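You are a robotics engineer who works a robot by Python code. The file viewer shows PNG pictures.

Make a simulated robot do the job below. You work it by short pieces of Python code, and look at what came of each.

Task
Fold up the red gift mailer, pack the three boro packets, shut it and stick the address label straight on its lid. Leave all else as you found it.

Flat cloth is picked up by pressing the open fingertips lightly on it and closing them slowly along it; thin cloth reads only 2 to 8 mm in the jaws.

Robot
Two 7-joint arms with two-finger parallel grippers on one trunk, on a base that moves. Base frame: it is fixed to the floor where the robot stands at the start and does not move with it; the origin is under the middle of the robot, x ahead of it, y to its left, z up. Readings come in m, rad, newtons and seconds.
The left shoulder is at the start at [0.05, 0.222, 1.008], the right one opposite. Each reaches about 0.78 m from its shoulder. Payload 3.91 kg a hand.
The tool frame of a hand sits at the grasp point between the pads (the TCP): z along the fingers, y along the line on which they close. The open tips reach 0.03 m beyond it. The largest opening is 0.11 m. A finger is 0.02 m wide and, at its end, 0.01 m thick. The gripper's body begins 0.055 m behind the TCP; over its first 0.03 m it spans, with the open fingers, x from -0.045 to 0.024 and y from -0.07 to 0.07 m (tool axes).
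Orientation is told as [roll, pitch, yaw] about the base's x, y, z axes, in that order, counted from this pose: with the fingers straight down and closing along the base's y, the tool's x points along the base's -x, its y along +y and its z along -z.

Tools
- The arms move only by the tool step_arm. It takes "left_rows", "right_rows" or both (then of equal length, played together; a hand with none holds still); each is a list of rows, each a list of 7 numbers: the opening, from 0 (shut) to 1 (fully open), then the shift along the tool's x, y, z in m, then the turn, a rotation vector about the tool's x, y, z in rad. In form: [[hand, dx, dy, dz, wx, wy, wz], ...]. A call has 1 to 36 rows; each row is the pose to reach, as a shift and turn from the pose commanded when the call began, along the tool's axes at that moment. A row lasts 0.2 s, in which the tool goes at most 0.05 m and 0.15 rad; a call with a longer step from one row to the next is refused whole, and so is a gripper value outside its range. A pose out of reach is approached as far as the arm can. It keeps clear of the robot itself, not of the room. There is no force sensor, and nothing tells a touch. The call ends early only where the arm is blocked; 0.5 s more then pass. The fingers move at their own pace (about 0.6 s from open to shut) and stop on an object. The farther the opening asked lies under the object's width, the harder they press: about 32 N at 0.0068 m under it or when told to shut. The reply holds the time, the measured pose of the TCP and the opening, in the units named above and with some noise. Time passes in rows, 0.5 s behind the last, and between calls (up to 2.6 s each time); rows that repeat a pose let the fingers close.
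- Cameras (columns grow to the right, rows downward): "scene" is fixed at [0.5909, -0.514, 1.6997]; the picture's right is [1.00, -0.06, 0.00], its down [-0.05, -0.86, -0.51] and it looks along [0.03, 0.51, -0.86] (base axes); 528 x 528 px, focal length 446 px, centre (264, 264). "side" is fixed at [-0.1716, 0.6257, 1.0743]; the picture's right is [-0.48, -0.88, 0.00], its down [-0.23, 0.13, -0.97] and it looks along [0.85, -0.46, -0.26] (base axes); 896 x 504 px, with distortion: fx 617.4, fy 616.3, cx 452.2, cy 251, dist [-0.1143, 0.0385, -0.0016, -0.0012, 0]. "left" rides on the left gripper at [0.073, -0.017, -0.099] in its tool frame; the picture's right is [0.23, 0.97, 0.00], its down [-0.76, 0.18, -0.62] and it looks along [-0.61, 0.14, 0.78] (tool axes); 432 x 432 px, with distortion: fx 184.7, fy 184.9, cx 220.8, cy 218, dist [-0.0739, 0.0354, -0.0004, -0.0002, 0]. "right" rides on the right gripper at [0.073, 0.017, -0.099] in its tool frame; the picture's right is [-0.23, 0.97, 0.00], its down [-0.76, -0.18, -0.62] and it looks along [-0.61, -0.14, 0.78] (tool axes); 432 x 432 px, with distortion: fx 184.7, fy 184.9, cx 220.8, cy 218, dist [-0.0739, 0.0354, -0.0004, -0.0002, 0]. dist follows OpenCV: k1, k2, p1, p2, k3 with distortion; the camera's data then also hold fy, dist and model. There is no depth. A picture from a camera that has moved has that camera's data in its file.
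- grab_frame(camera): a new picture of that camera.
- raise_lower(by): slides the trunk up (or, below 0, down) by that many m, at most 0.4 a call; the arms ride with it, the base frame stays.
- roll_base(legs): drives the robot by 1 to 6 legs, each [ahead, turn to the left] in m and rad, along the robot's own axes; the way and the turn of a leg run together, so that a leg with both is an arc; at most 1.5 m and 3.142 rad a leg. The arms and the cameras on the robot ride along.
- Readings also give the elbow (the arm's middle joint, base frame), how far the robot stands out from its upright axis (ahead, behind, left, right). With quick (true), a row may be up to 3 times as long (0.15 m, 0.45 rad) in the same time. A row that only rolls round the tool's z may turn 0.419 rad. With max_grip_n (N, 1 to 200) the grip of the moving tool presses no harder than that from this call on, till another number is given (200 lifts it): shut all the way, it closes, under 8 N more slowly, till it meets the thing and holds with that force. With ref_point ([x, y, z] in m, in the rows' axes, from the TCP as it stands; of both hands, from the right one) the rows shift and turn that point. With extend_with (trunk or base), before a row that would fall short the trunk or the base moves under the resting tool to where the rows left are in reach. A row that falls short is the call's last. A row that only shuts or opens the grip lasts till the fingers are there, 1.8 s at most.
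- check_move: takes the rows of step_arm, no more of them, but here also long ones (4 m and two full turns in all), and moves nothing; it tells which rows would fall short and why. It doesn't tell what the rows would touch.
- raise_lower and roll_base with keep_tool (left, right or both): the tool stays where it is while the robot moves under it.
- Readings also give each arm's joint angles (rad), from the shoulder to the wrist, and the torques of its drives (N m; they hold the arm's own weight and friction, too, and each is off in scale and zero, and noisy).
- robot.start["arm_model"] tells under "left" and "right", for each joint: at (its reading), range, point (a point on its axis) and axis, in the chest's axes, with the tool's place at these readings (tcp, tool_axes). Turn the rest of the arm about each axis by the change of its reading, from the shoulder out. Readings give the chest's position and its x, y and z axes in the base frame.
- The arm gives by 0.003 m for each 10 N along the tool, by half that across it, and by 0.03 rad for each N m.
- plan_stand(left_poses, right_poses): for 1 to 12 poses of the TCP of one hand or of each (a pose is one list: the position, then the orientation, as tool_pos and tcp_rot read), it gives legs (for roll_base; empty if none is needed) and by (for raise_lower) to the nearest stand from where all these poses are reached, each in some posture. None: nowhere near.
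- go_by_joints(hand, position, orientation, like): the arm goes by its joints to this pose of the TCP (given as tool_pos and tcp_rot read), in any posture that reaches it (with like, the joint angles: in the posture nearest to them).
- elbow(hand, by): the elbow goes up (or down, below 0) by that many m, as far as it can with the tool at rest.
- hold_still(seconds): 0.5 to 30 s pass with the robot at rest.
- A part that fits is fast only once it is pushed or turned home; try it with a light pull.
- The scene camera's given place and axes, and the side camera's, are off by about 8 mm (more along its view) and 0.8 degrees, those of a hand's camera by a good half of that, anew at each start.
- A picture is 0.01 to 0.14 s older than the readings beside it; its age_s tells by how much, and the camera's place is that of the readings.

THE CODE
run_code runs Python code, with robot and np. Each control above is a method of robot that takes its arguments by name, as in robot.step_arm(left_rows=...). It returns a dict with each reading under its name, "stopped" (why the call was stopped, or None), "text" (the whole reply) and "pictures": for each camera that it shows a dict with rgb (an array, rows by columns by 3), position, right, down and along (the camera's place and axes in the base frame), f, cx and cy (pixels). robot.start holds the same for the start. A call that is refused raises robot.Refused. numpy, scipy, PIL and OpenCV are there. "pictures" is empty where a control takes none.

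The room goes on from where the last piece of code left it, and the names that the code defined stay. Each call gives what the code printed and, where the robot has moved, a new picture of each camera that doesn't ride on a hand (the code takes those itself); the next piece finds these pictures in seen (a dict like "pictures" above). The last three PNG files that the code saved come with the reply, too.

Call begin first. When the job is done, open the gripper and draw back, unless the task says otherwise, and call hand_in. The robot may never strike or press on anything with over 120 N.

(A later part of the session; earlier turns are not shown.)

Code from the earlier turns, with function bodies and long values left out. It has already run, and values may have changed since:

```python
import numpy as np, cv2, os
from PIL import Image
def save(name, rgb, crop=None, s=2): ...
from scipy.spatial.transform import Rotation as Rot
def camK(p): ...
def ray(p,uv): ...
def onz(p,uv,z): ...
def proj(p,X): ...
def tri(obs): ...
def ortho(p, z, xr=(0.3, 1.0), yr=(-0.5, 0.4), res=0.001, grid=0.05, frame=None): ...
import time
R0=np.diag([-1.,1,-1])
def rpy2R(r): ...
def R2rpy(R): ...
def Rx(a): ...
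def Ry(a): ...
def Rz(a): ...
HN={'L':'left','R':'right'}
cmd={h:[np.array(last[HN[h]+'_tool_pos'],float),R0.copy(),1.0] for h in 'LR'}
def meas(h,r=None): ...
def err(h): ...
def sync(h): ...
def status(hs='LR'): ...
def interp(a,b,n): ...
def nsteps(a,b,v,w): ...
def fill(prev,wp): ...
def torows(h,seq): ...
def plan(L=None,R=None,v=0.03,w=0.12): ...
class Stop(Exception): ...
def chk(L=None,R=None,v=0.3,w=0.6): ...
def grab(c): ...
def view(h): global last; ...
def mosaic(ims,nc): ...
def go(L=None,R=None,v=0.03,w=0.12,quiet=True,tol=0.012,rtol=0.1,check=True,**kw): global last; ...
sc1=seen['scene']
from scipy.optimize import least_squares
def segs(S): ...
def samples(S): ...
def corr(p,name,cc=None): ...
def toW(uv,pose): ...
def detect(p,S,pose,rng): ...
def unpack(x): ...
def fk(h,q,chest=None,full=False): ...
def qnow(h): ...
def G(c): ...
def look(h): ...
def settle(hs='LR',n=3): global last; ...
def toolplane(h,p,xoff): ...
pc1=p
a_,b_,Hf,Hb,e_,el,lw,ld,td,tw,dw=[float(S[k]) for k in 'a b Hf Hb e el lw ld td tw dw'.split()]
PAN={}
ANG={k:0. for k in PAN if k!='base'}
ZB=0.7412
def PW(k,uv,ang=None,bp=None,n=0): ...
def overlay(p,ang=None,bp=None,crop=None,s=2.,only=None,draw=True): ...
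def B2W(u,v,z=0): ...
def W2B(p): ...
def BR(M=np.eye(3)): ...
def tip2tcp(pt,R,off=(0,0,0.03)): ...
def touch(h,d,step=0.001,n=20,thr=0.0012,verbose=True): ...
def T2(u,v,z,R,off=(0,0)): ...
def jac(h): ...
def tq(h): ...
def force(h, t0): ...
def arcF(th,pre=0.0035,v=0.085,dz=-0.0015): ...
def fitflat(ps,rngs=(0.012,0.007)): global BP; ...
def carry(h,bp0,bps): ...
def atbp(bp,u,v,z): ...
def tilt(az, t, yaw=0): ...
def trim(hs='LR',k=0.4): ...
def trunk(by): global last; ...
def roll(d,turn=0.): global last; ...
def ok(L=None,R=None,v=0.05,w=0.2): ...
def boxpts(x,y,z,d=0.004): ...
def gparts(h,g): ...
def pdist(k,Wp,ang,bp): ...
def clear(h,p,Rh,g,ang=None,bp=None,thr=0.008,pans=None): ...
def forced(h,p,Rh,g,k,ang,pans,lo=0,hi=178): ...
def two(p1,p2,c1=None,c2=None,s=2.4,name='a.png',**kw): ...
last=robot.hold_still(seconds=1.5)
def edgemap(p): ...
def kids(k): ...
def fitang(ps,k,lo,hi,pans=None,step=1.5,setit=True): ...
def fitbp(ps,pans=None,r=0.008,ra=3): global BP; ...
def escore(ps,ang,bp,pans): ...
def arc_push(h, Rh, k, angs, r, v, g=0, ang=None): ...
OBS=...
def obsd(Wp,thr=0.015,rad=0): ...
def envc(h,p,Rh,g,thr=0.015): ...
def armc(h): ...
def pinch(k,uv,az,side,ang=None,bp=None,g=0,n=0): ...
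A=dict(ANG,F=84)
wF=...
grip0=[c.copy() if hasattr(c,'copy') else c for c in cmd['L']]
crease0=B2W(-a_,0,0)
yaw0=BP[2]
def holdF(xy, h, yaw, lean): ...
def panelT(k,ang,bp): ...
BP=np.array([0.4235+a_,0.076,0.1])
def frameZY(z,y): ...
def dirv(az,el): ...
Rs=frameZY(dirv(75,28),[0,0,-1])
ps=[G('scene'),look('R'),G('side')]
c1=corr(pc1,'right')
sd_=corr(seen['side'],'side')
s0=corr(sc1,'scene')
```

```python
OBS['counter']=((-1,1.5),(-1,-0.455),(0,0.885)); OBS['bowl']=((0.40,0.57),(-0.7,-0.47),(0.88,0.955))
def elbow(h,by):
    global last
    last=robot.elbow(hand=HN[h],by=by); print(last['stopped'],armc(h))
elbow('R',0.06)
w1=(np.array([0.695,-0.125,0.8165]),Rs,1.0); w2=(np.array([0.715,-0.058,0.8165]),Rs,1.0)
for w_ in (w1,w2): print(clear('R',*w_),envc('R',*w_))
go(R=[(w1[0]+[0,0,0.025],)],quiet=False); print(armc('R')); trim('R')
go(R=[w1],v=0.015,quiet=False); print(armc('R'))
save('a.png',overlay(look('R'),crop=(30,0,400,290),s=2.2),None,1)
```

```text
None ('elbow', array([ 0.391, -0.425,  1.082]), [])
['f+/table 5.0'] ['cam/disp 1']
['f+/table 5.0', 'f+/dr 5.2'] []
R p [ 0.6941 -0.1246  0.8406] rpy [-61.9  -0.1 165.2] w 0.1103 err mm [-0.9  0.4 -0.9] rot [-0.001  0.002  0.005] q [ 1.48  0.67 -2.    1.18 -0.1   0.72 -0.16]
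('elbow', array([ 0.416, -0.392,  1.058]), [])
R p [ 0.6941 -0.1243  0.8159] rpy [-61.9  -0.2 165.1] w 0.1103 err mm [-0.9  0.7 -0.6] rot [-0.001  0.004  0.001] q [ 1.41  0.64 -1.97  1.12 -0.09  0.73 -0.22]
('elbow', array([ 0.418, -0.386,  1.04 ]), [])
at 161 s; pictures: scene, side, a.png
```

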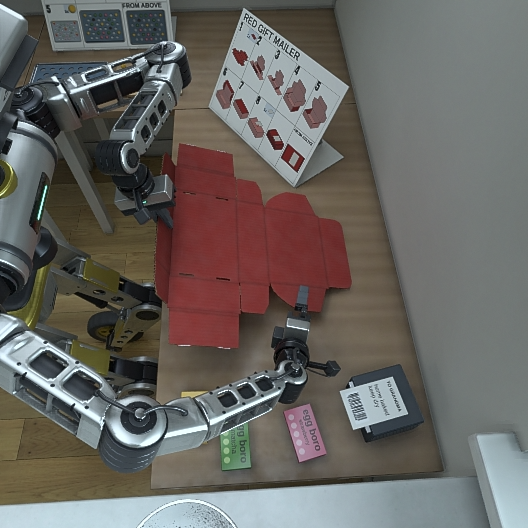

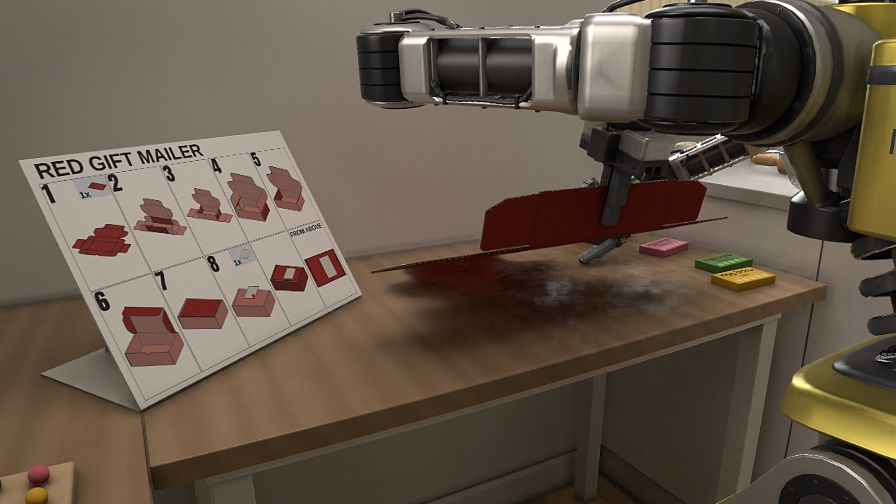

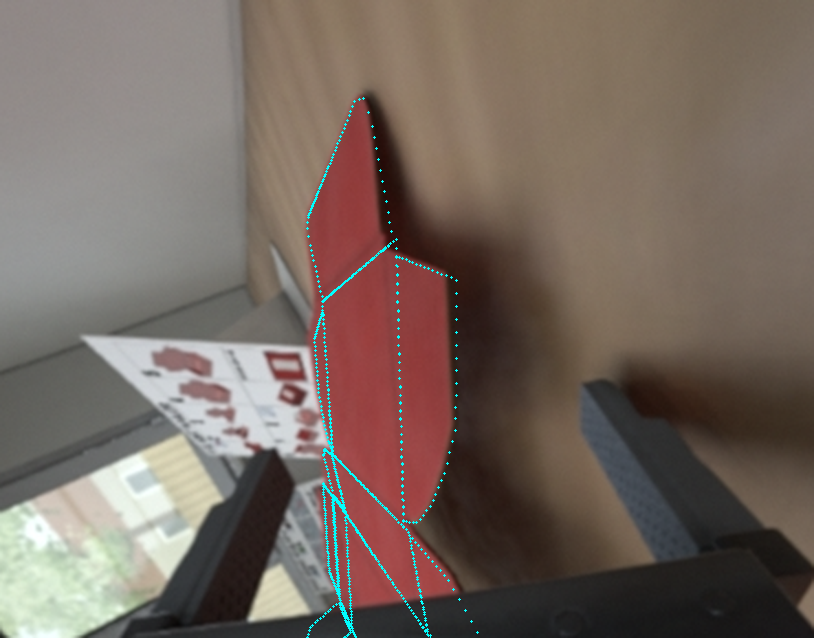

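```python
go(R=[(np.array([0.713,-0.054,0.8165]),)],v=0.012)
go(L=[holdF((0.415,0.076),0.07,0,2),holdF((0.408,0.076),0.02,0,0),holdF((0.408,0.076),0.0,0,0)],v=0.012,quiet=False)
BP=np.array([0.408+a_,0.076,0.1]); ANG.update(h=0,pitch=-3,F=87,B=3,lid=0,T=0,dr=10)
ps=[G('scene'),look('R'),G('side')]
two(ps[2],ps[1],(360,150,760,400),(30,0,400,290),s=2.2)
```

```text
L p [0.4015 0.0753 0.7916] rpy [-6.   0.1 90.1] w 0.0025 err mm [-1.3 -0.7  0.7] rot [-0.002 -0.     0.001] q [ 1.29  0.54 -1.75  2.29 -2.07  1.51  0.22]
at 166 s; pictures: scene, side, a.png
```

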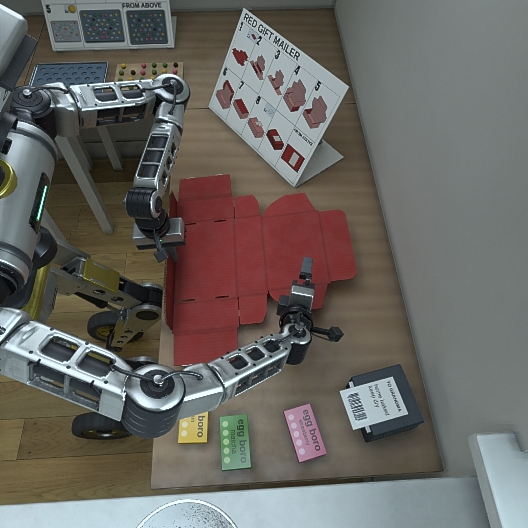

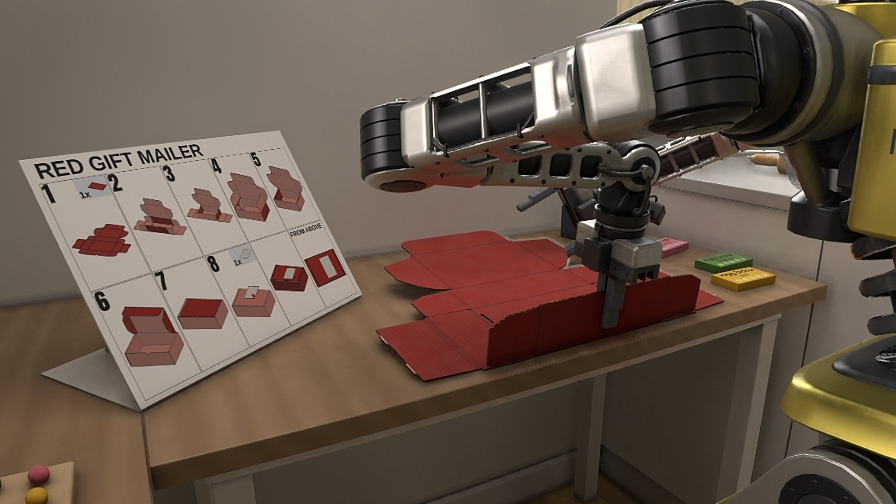

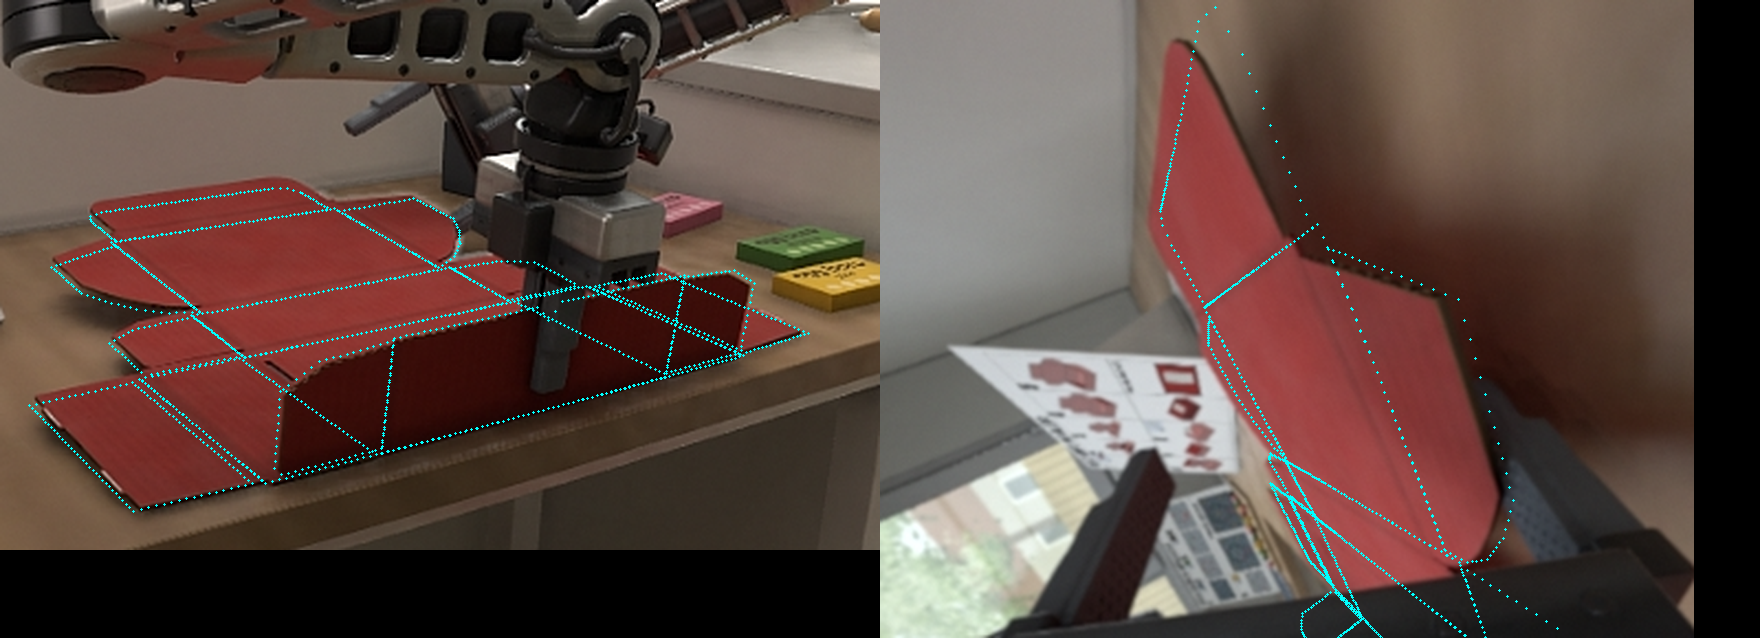

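```python
go(L=[(None,None,0.25),(None,None,0.25)])
go(L=[(cmd['L'][0]-cmd['L'][1][:,2]*0.08,)])
ANG.update(F=81,pitch=0,B=8)
Rl=tilt(0,15,0)
wP=(T2(-0.028,0.02,0.0035,Rl),Rl,1.0)
for Bv,lv in ((90,0),(110,-10),(125,-22),(140,-36)):
    print(Bv,clear('L',*wP,dict(ANG,B=Bv,lid=lv,dr=5),pans=[k for k in PAN if k!='base'],thr=0.012))
print(ok(L=[([0.45,0.10,0.89],BR(Rz(45))),(wP[0]+[0,0,0.1],Rl,1.0),wP]))
```

```text
90 ['f+/table 2.1', 'f-/table 2.1']
110 ['f+/table 2.1', 'f-/table 2.1']
125 ['f+/table 2.1', 'f-/table 2.1']
140 ['f+/table 2.1', 'f-/table 2.1']
(True, 'every row is in reach')
at 168 s; pictures: scene, side
```

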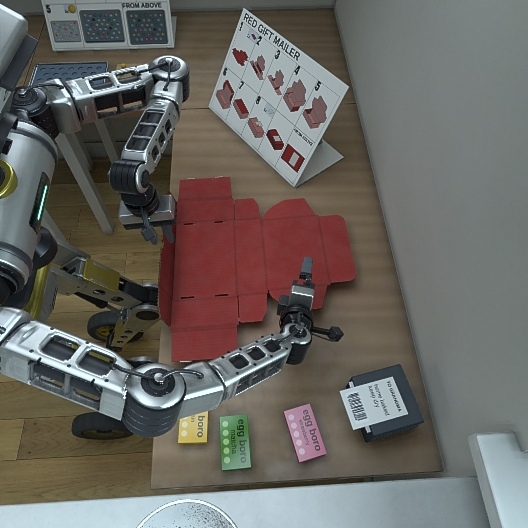

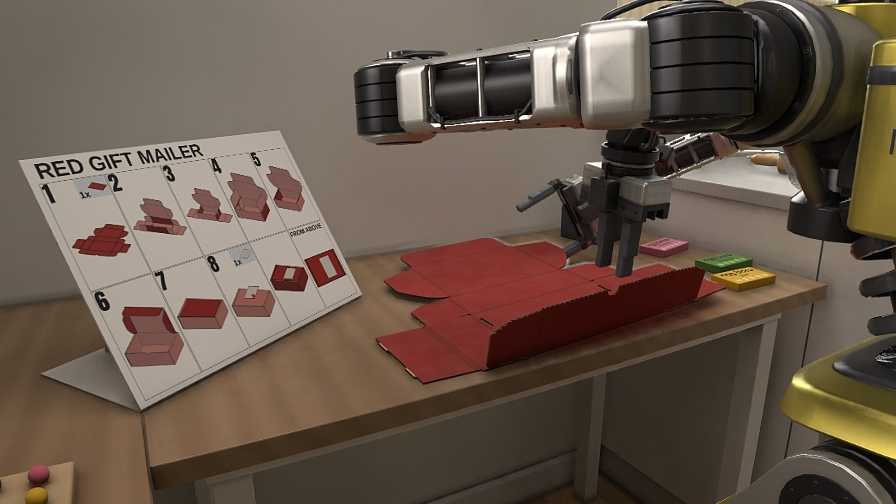

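```python
go(L=[([0.45,0.10,0.89],BR(Rz(45))),(wP[0]+[0,0,0.1],Rl,1.0)]); trim('L')
go(L=[(wP[0]+[0,0,0.02],)],v=0.02,quiet=False); trim('L')
go(L=[(wP[0]+[0,0,-0.005],)],v=0.005,quiet=False); print(armc('L'))
ps=[G('scene'),look('R'),G('side'),look('L')]
fitbp(ps,['base','Sl','Ml','Il','Sr','Mr','Ir']); fitang(ps,'F',50,100); fitang(ps,'B',-5,25,pans=['B','eBl','eBr'],step=1); fitang(ps,'lid',-15,15,pans=['lid','dl','T'],step=1); fitang(ps,'dr',-10,40)
two(ps[2],ps[1],(360,150,760,400),(30,0,400,290),s=2.2)
```

```text
L p [0.4488 0.0948 0.7933] rpy [  0.2 -15.    0.2] w 0.1094 err mm [-0.1 -1.1 -0.4] rot [ 0.001 -0.     0.003] q [ 1.37  0.61 -1.84  2.26 -2.2   1.44 -1.39]
L p [0.4482 0.0942 0.7741] rpy [ -0.1 -15.4   0.3] w 0.1091 err mm [-0.7 -1.7  5.4] rot [-0.003 -0.007  0.003] q [ 1.33  0.6  -1.87  2.23 -2.27  1.41 -1.38]
('elbow', array([0.418, 0.374, 1.026]), [])
BP [0.4827 0.0765 0.975 ]
F [(75.5, 92.7), (65.0, 65.8), (99.5, 65.5)] mean 66.5
B [(-5.0, 43.8), (6.0, 37.6)] mean 33.2
lid [(15.0, 30.8), (1.0, 28.8), (-12.0, 27.8)] mean 27.1
dr [(23.0, 15.6), (-1.0, 9.0), (39.5, 8.9)] mean 8.6
at 174 s; pictures: scene, side, a.png
```

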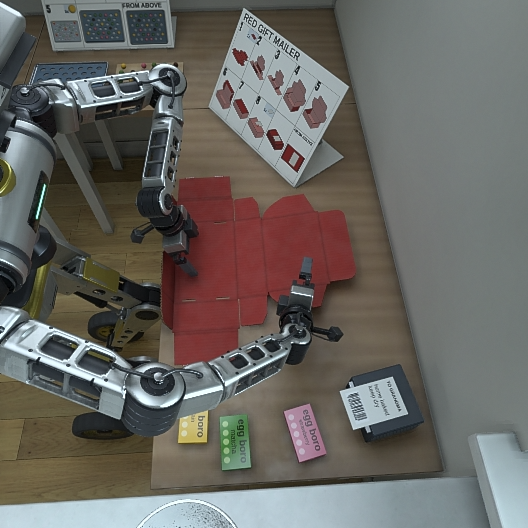

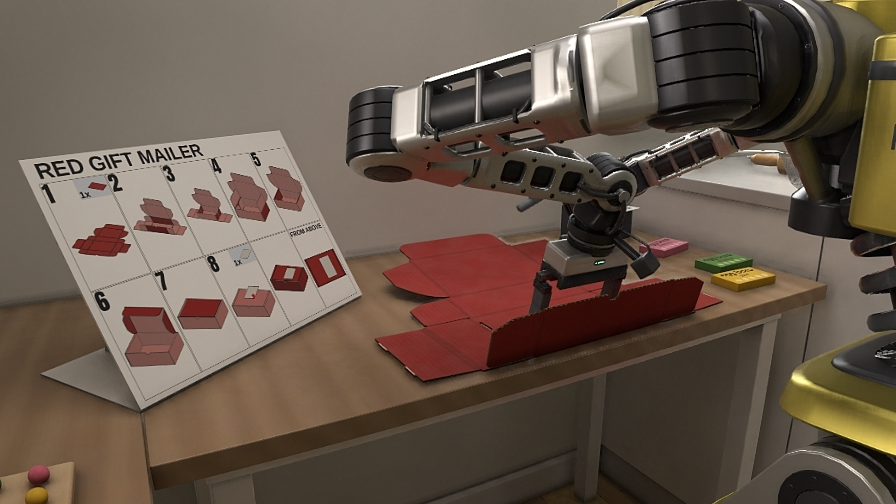

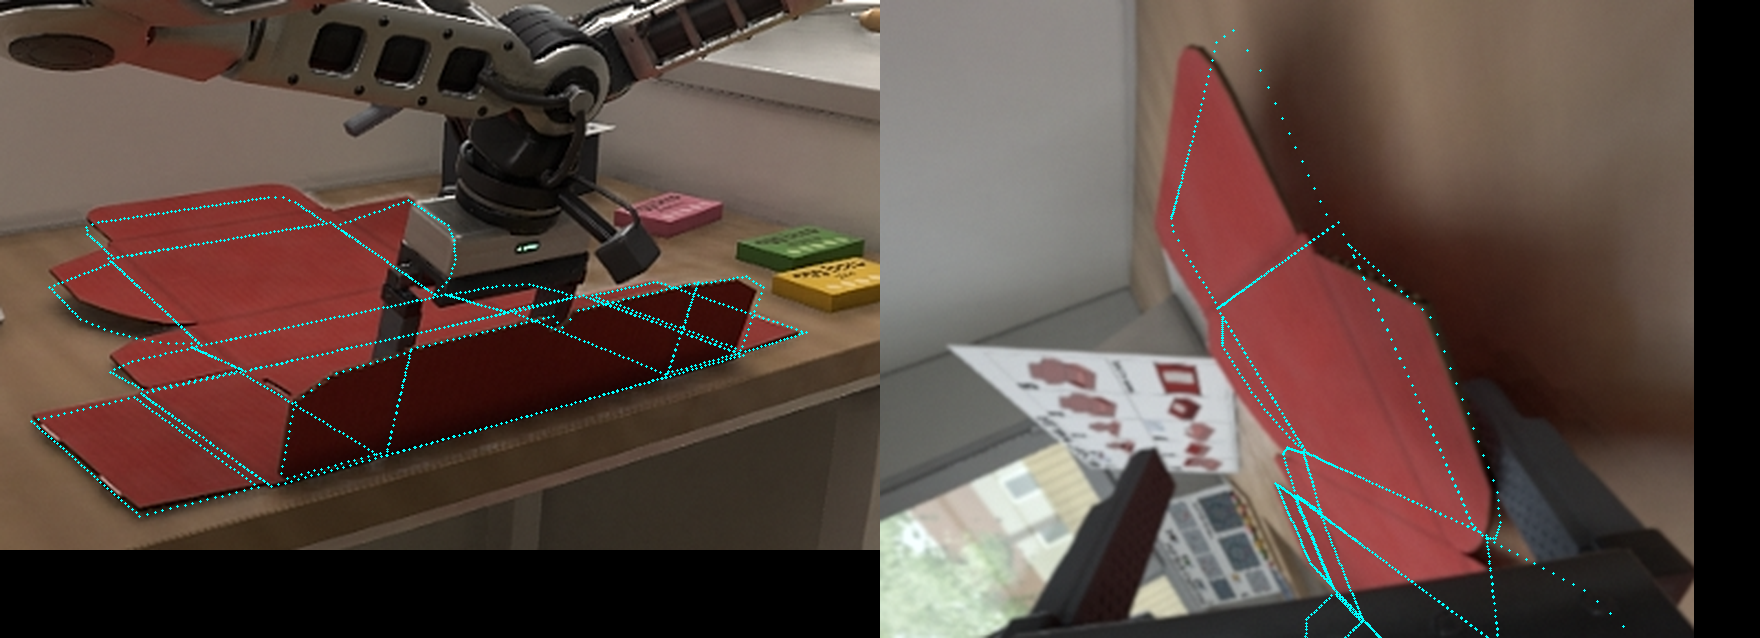

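```python
def inpoly(q,poly):
    ins=np.zeros(len(q),bool)
    for i in range(len(poly)):
        A=poly[i-1];Bq=poly[i];Bv=Bq-A
        if abs(Bv[1])>1e-9: ins^=((A[1]>q[:,1])!=(Bq[1]>q[:,1]))&(q[:,0]<A[0]+Bv[0]*(q[:,1]-A[1])/Bv[1])
    return ins
SAMP={}
for k in PAN:
    W=np.array(PAN[k][3],float);A=[];D=[];C=[]
    for i in range(len(W)):
        L=np.linalg.norm(W[i]-W[i-1]); n=max(1,int(L/0.008)); t=(np.arange(n)+.5)/n
        A.append(W[i-1]+t[:,None]*(W[i]-W[i-1])); D.append(np.tile((W[i]-W[i-1])/L,(n,1)))
    A=np.concatenate(A);D=np.concatenate(D)
    # a sample on a crease to a child is left to the child
    keep=np.ones(len(A),bool); cre=np.zeros(len(A),bool)
    for c in PAN:
        if PAN[c][0]==k: keep&=np.abs((A-np.array(PAN[c][1]))@np.array(PAN[c][2]))>1e-4
    if PAN[k][0]: cre=np.abs((A-np.array(PAN[k][1]))@np.array(PAN[k][2]))<1e-4
    SAMP[k]=(A[keep],D[keep],cre[keep])
def allT(ang,bp):
    T={'base':panelT('base',ang,bp)}
    for k in PAN:
        if k=='base': continue
        par,pt,dr,_=PAN[k]; ax=np.array([dr[1],-dr[0],0.]); Rr=cv2.Rodrigues(ax*np.radians(ang[k]))[0]
        pt=np.array([pt[0],pt[1],0]);U=np.eye(4);U[:3,:3]=Rr;U[:3,3]=pt-Rr@pt; T[k]=T[par]@U
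    return T
def sampW(T):
    A=[SAMP[k][0]@T[k][:3,:2].T+T[k][:3,3] for k in PAN if len(SAMP[k][0])]; D=[SAMP[k][1]@T[k][:3,:2].T for k in PAN if len(SAMP[k][0])]
    return np.concatenate(A),np.concatenate(D)
SK=np.concatenate([[k]*len(SAMP[k][0]) for k in PAN if len(SAMP[k][0])]); SC=np.concatenate([SAMP[k][2] for k in PAN])
def visible(c,A,T):
    vis=np.ones(len(A),bool)
    for k in PAN:
        Rk,tk=T[k][:3,:3],T[k][:3,3]; q=(A-tk)@Rk; cc=(c-tk)@Rk
        m=(q[:,2]*cc[2]<0)&(np.abs(q[:,2])>0.0012)
        if not m.any(): continue
        s=q[m,2]/(q[m,2]-cc[2]); x=q[m,:2]+s[:,None]*(cc[:2]-q[m,:2])
        idx=np.where(m)[0]; vis[idx[inpoly(x,np.array(PAN[k][3]))]]=False
    return vis
def fit(ps,keys,bp=True,rng=(0.012,0.008,0.005,0.003,0.003),sig=12.,verbose=True):
    global BP
    x0=np.array(([BP[0]*1000,BP[1]*1000,BP[2]] if bp else [])+[ANG[k]*(1000 if k=='h' else 1) for k in keys]); x=x0.copy(); nb=3 if bp else 0
    sg=np.array(([8,8,3] if bp else [])+[sig]*len(keys),float)
    def st(x): return dict(ANG,**{k:(v/1000 if k=='h' else v) for k,v in zip(keys,x[nb:])}),(np.array([x[0]/1000,x[1]/1000,x[2]]) if bp else BP)
    for rg in rng:
        T=allT(*st(x)); A,D=sampW(T); obs=[]
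        for p in ps:
            K,d,R,c=camK(p); C=(A-c)@R.T; m=(C[:,2]>0.02)&(np.abs(C[:,:2]).max(1)<1.35*C[:,2])&visible(c,A,T)
            idx=np.where(m)[0]
            if not len(idx): continue
            uv=proj(p,A[idx]); t=proj(p,A[idx]+D[idx]*0.001)-uv; t/=np.linalg.norm(t,axis=1)[:,None]+1e-9; nn=np.c_[-t[:,1],t[:,0]]
            sc_=K[0,0]/np.linalg.norm(C[idx],axis=1); rp=np.maximum(rg*sc_,2.0); ts=np.linspace(-1,1,31)
            Q=uv[:,None,:]+(rp[:,None]*ts)[:,:,None]*nn[:,None,:]; gx,gy=edgemap(p)
            GX=cv2.remap(gx,Q[...,0].astype(np.float32),Q[...,1].astype(np.float32),cv2.INTER_LINEAR); GY=cv2.remap(gy,Q[...,0].astype(np.float32),Q[...,1].astype(np.float32),cv2.INTER_LINEAR)
            gn=np.linalg.norm(nn[:,0,None,None]*GX+nn[:,1,None,None]*GY,axis=2); gt=np.linalg.norm(t[:,0,None,None]*GX+t[:,1,None,None]*GY,axis=2)
            val=np.clip(gn-1.5*gt,0,None); j=np.argmax(np.sqrt(val)*np.exp(-ts**2/1.5),1); vb=val[np.arange(len(j)),j]
            good=(vb>0.035)&(j>0)&(j<30)
            obs.append((p,idx[good],Q[np.arange(len(j)),j][good],nn[good],1/np.maximum(1.0,0.0012*sc_[good])))
        def res(x):
            A,_=sampW(allT(*st(x)))
            return np.concatenate([((proj(p,A[i])-q)*n).sum(1)*w for p,i,q,n,w in obs if len(i)]+[(x-x0)/sg])
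        s=least_squares(res,x,loss='cauchy',f_scale=1.0 if rg<0.006 else 2.5,diff_step=None,x_scale=1.0,max_nfev=12); x=s.x
    a,b=st(x); ANG.update({k:float(a[k]) for k in keys}); BP=np.array(b)
    if verbose: print('BP',BP,{k:round(ANG[k],3 if k=='h' else 1) for k in keys},'n',len(s.fun),'med',np.median(np.abs(s.fun)).round(2))
def overlay(p,ang=None,bp=None,crop=None,s=2.,only=None,draw=True):
    im=Image.fromarray(p['rgb'].astype(np.uint8)); x0=y0=0
    if crop: im=im.crop(crop); x0,y0=crop[:2]
    im=np.array(im.resize((int(im.width*s),int(im.height*s)),Image.LANCZOS))
    if not draw: return im
    K,d,R,c=camK(p); T=allT(ang or ANG,BP if bp is None else bp); A,D=sampW(T); A=np.r_[A-0.002*D,A+0.002*D]
    C=(A-c)@R.T; m=(C[:,2]>0.02)&(np.abs(C[:,:2]).max(1)<1.45*C[:,2])&visible(c,A,T)
    if m.any():
        for q in proj(p,A[m]): cv2.circle(im,(int(round((q[0]-x0+0.5)*s-0.5)),int(round((q[1]-y0+0.5)*s-0.5))),1,(0,255,255),-1)
    return im
ANG.update(B=7,lid=0,dr=12,T=0,F=75)
t_=time.time(); fit(ps,['F','B','lid','T','dr','dl','pitch']); print(time.time()-t_)
two(ps[2],ps[1],(360,150,760,400),(30,0,400,290),s=2.2)
```

```text
BP [0.4825 0.0784 1.1291] {'F': 76.8, 'B': 3.8, 'lid': 4.0, 'T': 1.2, 'dr': 12.5, 'dl': 1.0, 'pitch': -1.1} n 974 med 0.31
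1.099560260772705
at 174 s; pictures: a.png
```

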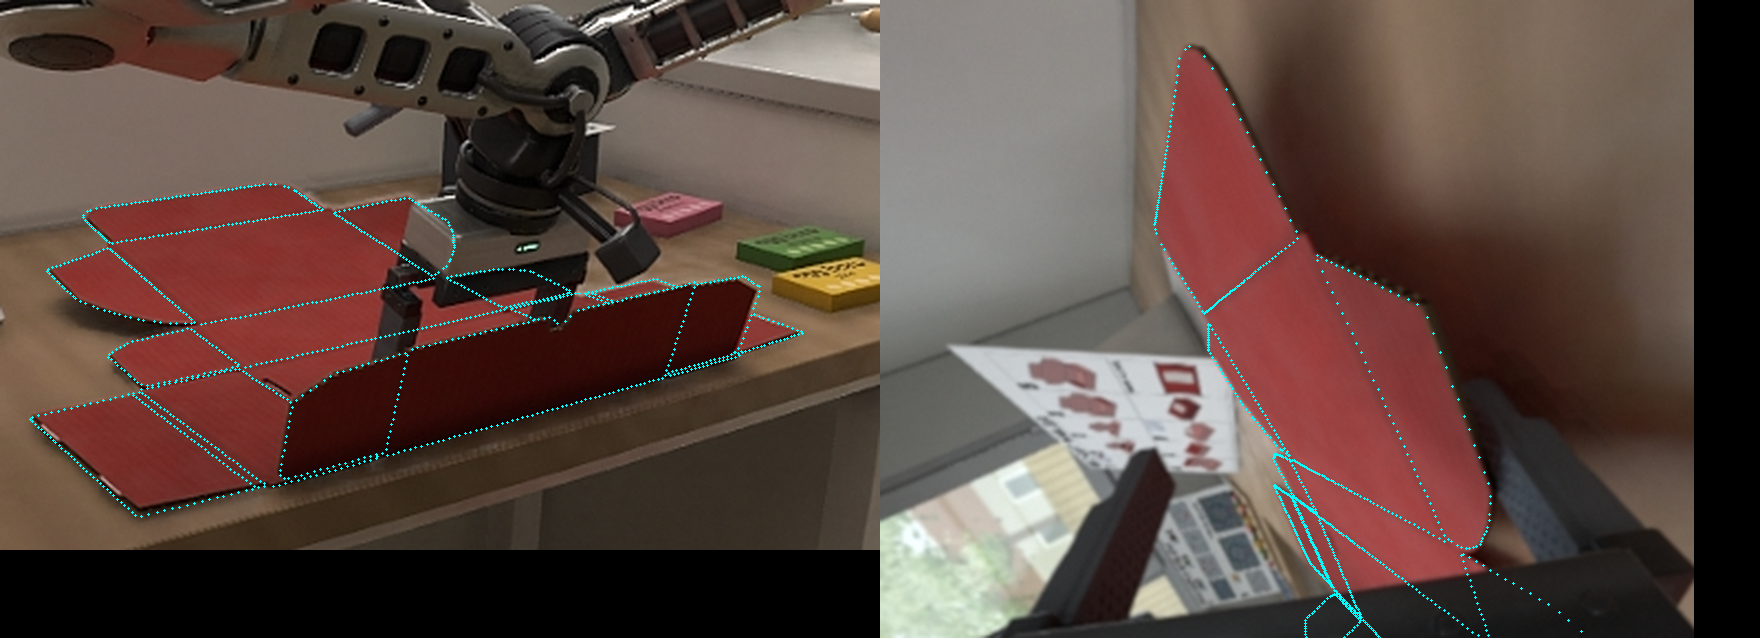

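```python
ANG['pitch']=0
def dstate(Bv,lv,dv,az,g,uv=(0.236,-0.147)):
    A=dict(ANG,B=Bv,lid=lv,dr=dv); return pinch('dr',uv,az,-1,A,g=g,n=max(0,g*0.055-0.00125)),A
seqs=[(12,5,22,76,0.85),(20,5,18,80,0.6),(30,5,15,86,0.4),(40,3,12,94,0.25)]
for s_ in seqs:
    w_,A=dstate(*s_); print(w_[0],clear('R',*w_,A,pans=[k for k in PAN if k!='dr'],thr=0.004),envc('R',*w_))
go(R=[dstate(*s_)[0] for s_ in seqs],v=0.01,w=0.06,quiet=False); print(armc('R'))
ANG.update(B=38,lid=6,dr=12)
ps=[G('scene'),look('R'),G('side'),look('L')]; fit(ps,['F','B','lid','T','dr','dl','pitch'])
two(ps[2],ps[1],(360,100,760,390),(30,0,400,290),s=2.2)
```

```text
[ 0.6989 -0.0445  0.8362] [] []
[ 0.6907 -0.0528  0.8412] [] []
[ 0.6785 -0.0581  0.8521] [] []
[ 0.6671 -0.0616  0.862 ] [] []
R p [ 0.6667 -0.061   0.8619] rpy [ -74.5   42.1 -173.6] w 0.0276 err mm [-0.4  0.6 -0.1] rot [ 0.001 -0.     0.   ] q [ 1.18  0.59 -1.55  1.11 -0.22  0.93 -1.  ]
('elbow', array([ 0.41 , -0.372,  0.994]), [])
BP [0.4827 0.0796 1.6901] {'F': 76.1, 'B': 37.7, 'lid': 7.4, 'T': 1.7, 'dr': 12.1, 'dl': -1.4, 'pitch': -0.4} n 1006 med 0.42
at 178 s; pictures: scene, side, a.png
```

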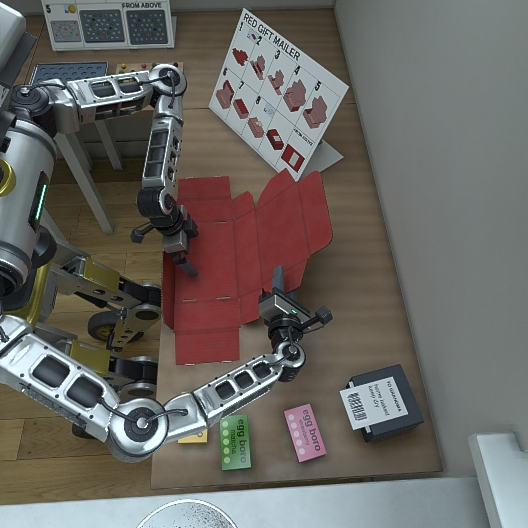

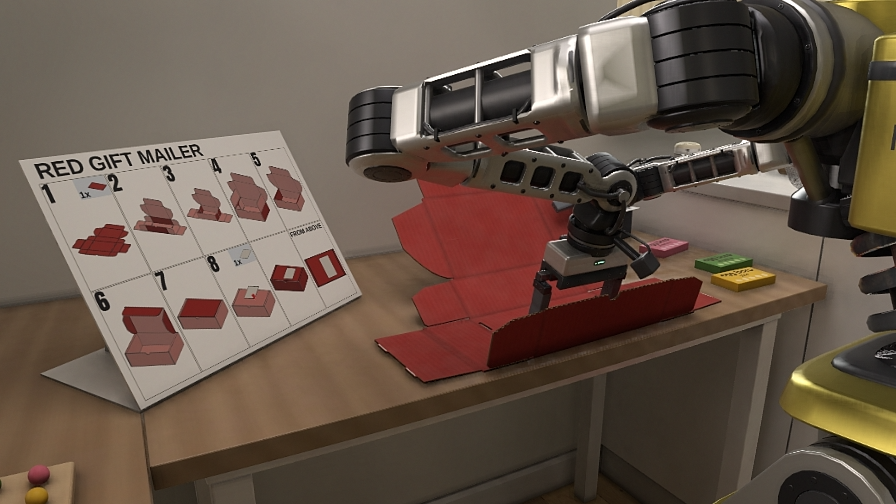

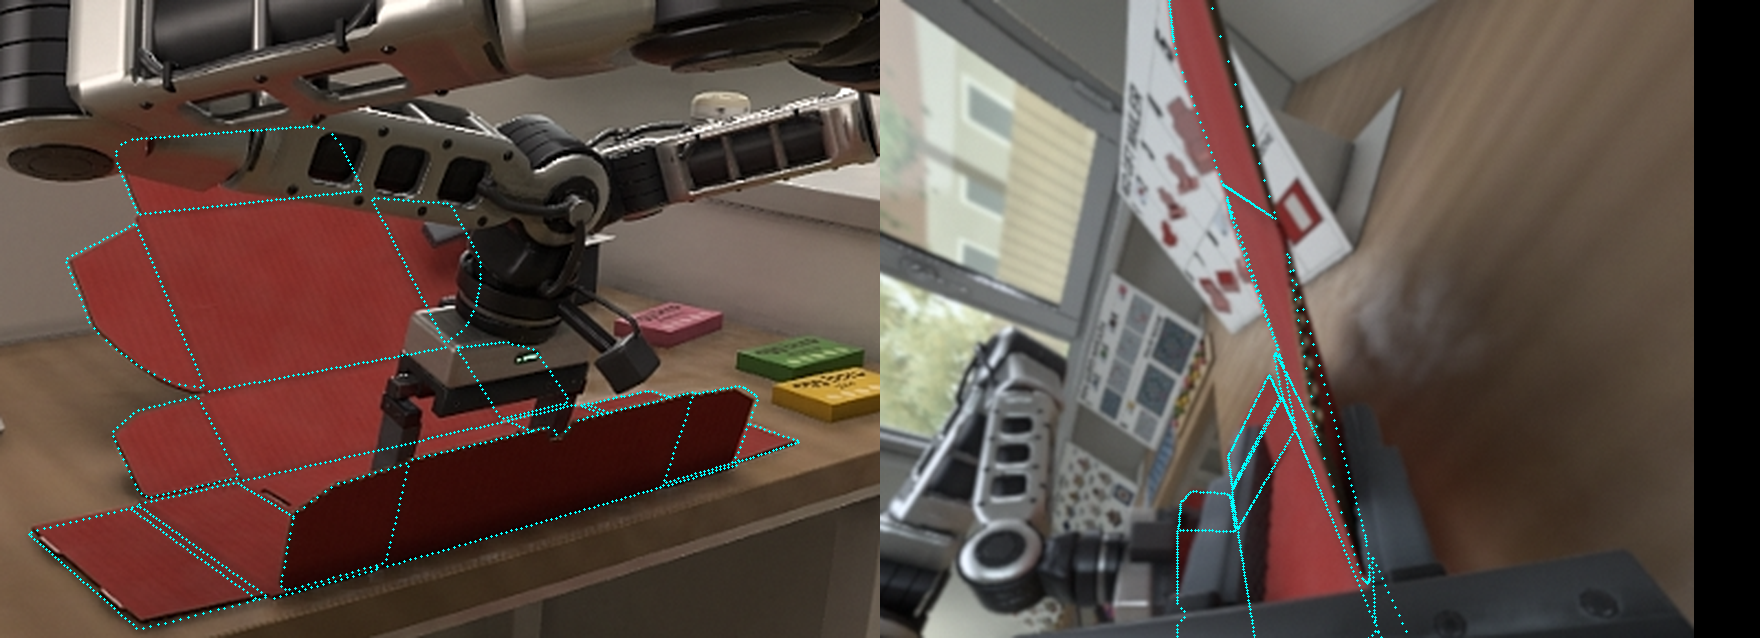

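```python
go(R=[dstate(40,3,12,94,0.1)[0],dstate(40,3,12,94,0)[0],dstate(40,3,12,94,0)[0]],quiet=False)
elbow('R',0.06)
for seg in ([(48,2),(56,0),(64,0)],[(72,0),(80,0),(88,-2)],[(96,-5),(104,-9),(112,-14)]):
    go(R=[dstate(Bv,lv,10,94,0)[0] for Bv,lv in seg],v=0.012,w=0.08,quiet=False); print(armc('R'))
    if armc('R')[1][2]<1.05: elbow('R',0.05)
ANG.update(B=112,lid=-14,dr=10)
ps=[G('scene'),look('R'),G('side'),look('L')]; fit(ps,['F','B','lid','T','dr','dl','pitch'])
two(ps[2],ps[0],(360,60,760,390),(130,130,350,400),s=2.2)
```

```text
R p [ 0.6756 -0.062   0.8556] rpy [ -73.9   42.7 -172.6] w 0.0026 err mm [-0.6 -1.1  0.7] rot [-0.005 -0.006  0.001] q [ 1.18  0.55 -1.54  1.01 -0.23  0.98 -1.02]
None ('elbow', array([ 0.442, -0.343,  1.05 ]), [])
R p [ 0.6233 -0.0642  0.8889] rpy [ -71.4   63.8 -169.3] w 0.0026 err mm [-2.9 -1.6 -0.1] rot [-0.004 -0.008 -0.007] q [ 1.48  0.7  -2.06  1.42  0.39  0.79 -1.77]
('elbow', array([ 0.409, -0.4  ,  1.065]), [])
R p [ 0.5634 -0.0654  0.9034] rpy [ -32.2   84.4 -130.9] w 0.0026 err mm [-0.8 -1.   1.5] rot [-0.004 -0.009 -0.009] q [ 1.35  0.91 -1.88  1.75  0.32  0.61 -2.21]
('elbow', array([ 0.363, -0.445,  1.047]), ['bowl 27'])
None ('elbow', array([ 0.375, -0.439,  1.069]), [])
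R p [ 0.5175 -0.0672  0.8955] rpy [ 74.9  80.4 -24.3] w 0.0026 err mm [ 1.2 -1.4  1.3] rot [-0.002 -0.016 -0.011] q [ 1.33  0.99 -1.96  1.91  0.49  0.57 -2.68]
('elbow', array([ 0.343, -0.461,  1.045]), ['bowl 19'])
None ('elbow', array([ 0.361, -0.452,  1.072]), ['bowl 36'])
BP [0.4816 0.0782 0.8732] {'F': 75.8, 'B': 109.3, 'lid': -9.3, 'T': -2.9, 'dr': 4.4, 'dl': -3.4, 'pitch': -0.4} n 911 med 0.43
at 187 s; pictures: scene, side, a.png
```

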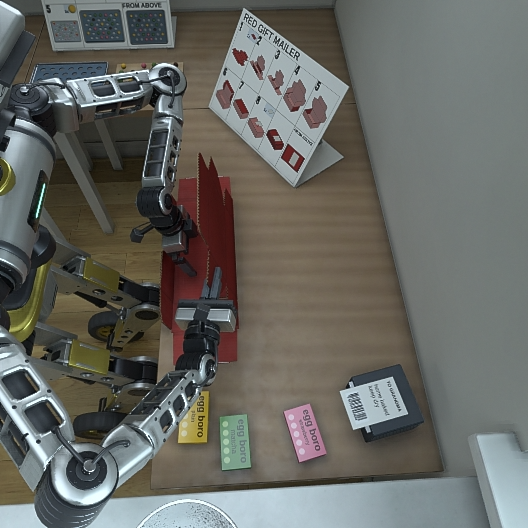

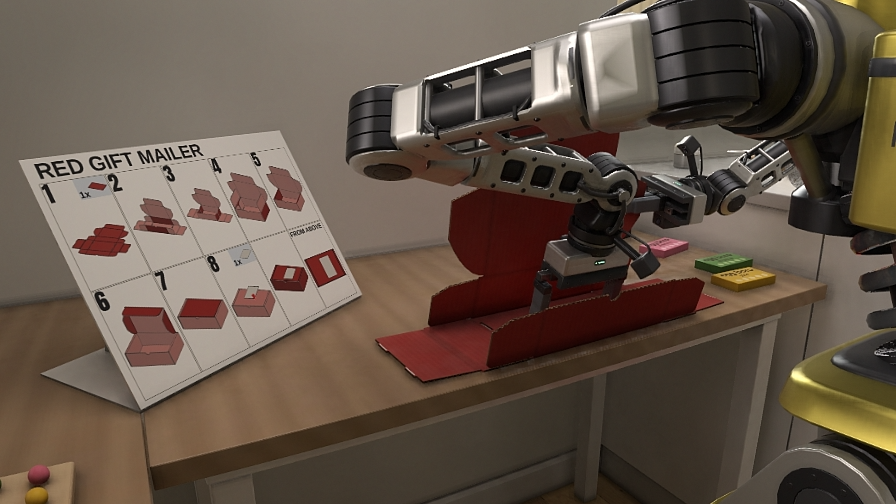

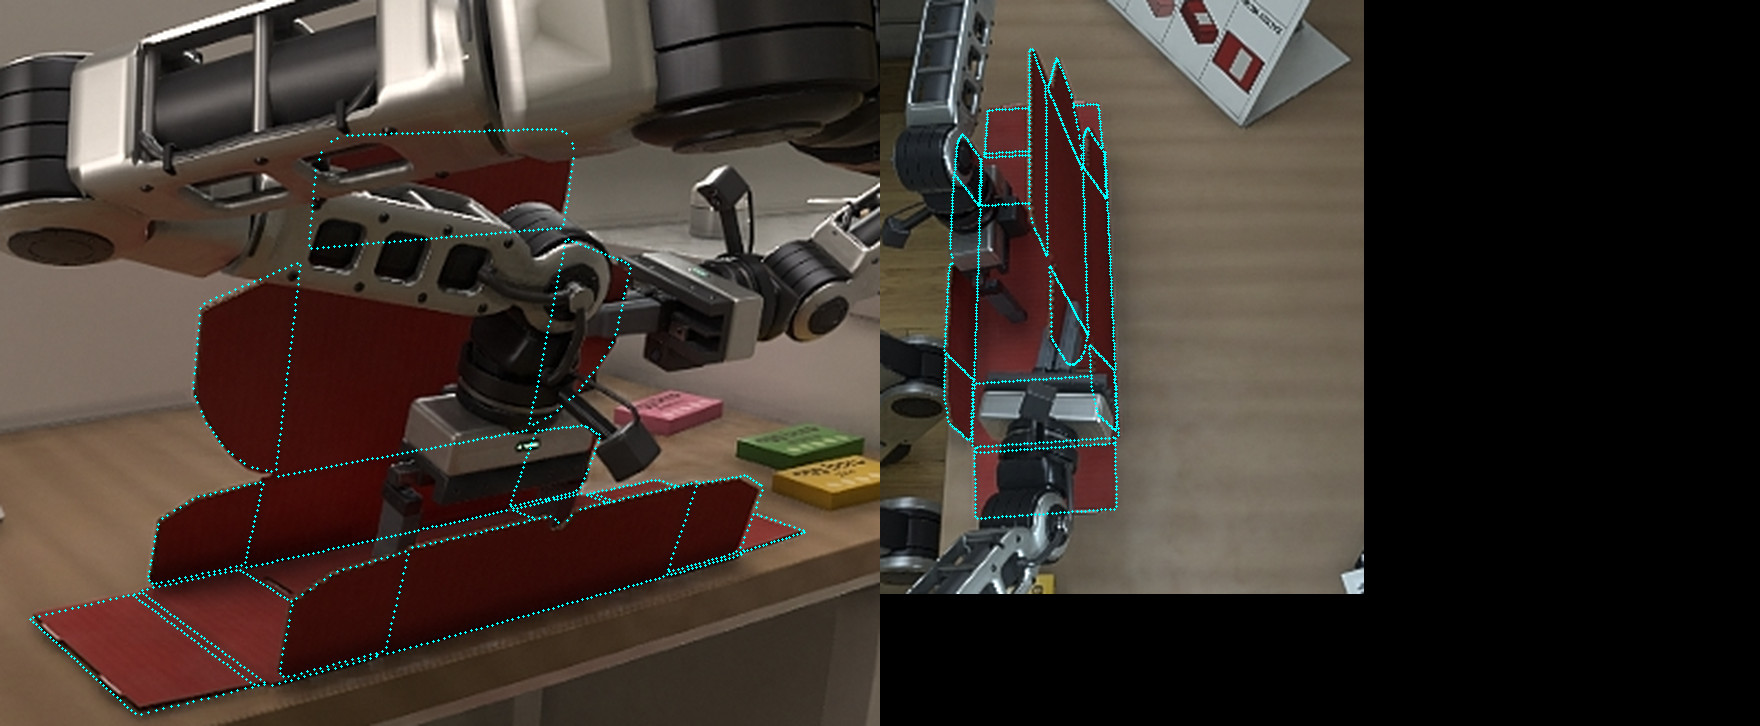

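```python
r0=tq('L')
for seg in ([(119,-18),(126,-23)],[(133,-28),(140,-34)]):
    go(R=[dstate(Bv,lv,6,94,0)[0] for Bv,lv in seg],v=0.008,w=0.08,quiet=False); print(armc('R'),force('L',r0).round(1))
    ANG.update(B=seg[-1][0]-2,lid=seg[-1][1]+3)
    ps=[G('scene'),look('R'),G('side'),look('L')]; fit(ps,['F','B','lid','T','dr','dl','pitch'])
    if armc('R')[1][2]<1.04: elbow('R',0.04)
two(ps[2],ps[0],(360,60,760,390),(130,130,350,400),s=2.0)
```

```text
R p [ 0.4934 -0.0684  0.8869] rpy [ 81.3  74.9 -14.8] w 0.0029 err mm [ 0.3 -0.   2.8] rot [ 0.001 -0.028 -0.008] q [ 1.44  0.98 -2.13  1.95  0.58  0.64 -2.88]
('elbow', array([ 0.347, -0.46 ,  1.058]), ['bowl 25']) [ 1.4 -1.8 -1.2]
BP [0.4816 0.077  0.6216] {'F': 77.1, 'B': 118.7, 'lid': -11.7, 'T': 1.1, 'dr': 6.4, 'dl': 1.3, 'pitch': 0.1} n 968 med 0.38
R p [ 0.4774 -0.0681  0.8761] rpy [ 84.8  72.4 -12. ] w 0.0034 err mm [1.1 1.7 6.2] rot [ 0.008 -0.03  -0.013] q [ 1.28  1.04 -1.99  1.99  0.48  0.59 -2.91]
('elbow', array([ 0.329, -0.47 ,  1.033]), ['bowl 13']) [ 2.7 -0.3 -0.7]
BP [0.4817 0.0775 0.6875] {'F': 77.1, 'B': 130.9, 'lid': -20.9, 'T': 1.1, 'dr': 7.5, 'dl': 1.2, 'pitch': 0.2} n 951 med 0.38
None ('elbow', array([ 0.338, -0.464,  1.046]), ['bowl 18'])
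at 190 s; pictures: scene, side, a.png
```

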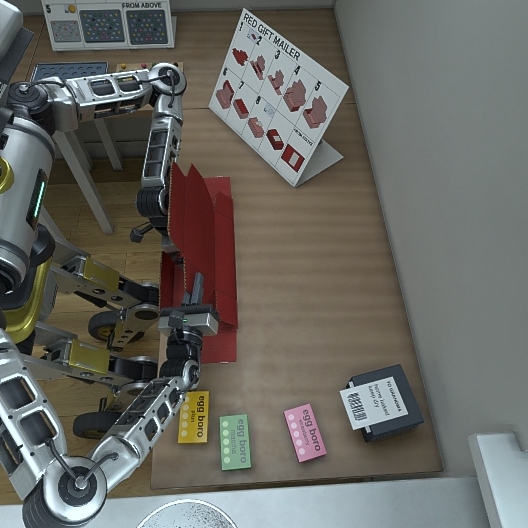

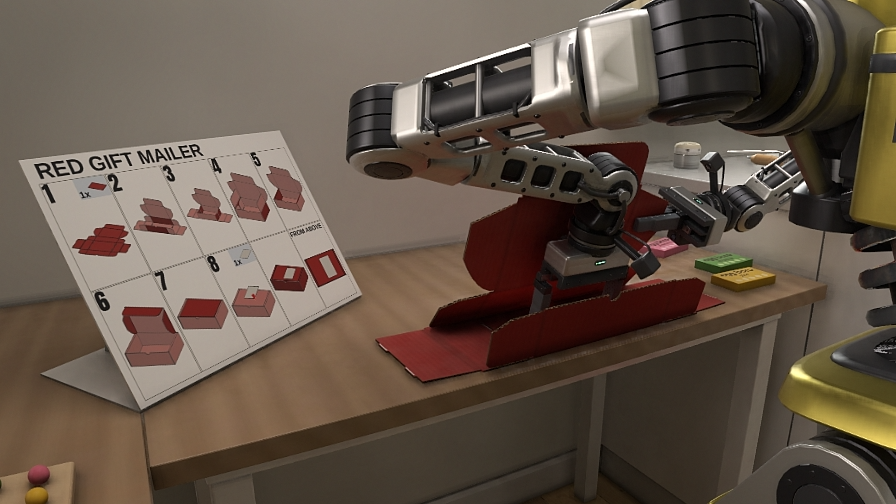

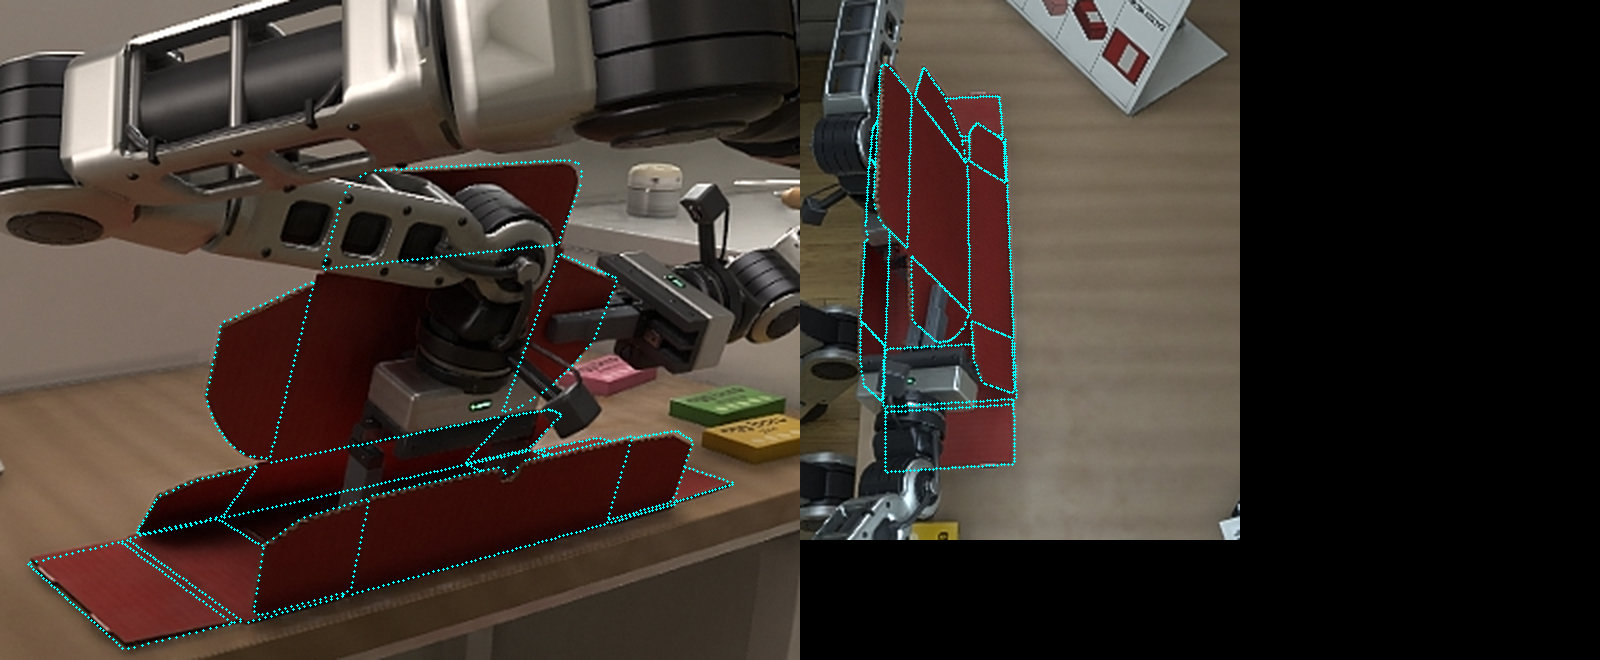

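```python
go(R=[dstate(Bv,lv,6,94,0)[0] for Bv,lv in [(130,-26),(120,-18),(110,-12),(100,-7),(90,-3)]],v=0.012,w=0.08); print(armc('R'))
w_=pinch('dr',(0.236,-0.147),94,-1,dict(ANG,B=90,lid=-3,dr=4),g=0.5)
go(R=[w_,w_]); last=robot.hold_still(seconds=1)
ANG.update(B=86,lid=0,dr=0)
ps=[G('scene'),look('R'),G('side'),look('L')]; fit(ps,['F','B','lid','T','dr','dl','pitch'])
two(ps[2],ps[1],(360,60,760,390),(30,0,400,330),s=2.0)
```

```text
('elbow', array([ 0.375, -0.438,  1.068]), [])
BP [0.4813 0.0778 0.6339] {'F': 76.3, 'B': 86.6, 'lid': -0.4, 'T': 0.8, 'dr': -0.9, 'dl': 3.4, 'pitch': -0.7} n 1084 med 0.41
at 195 s; pictures: scene, side, a.png
```

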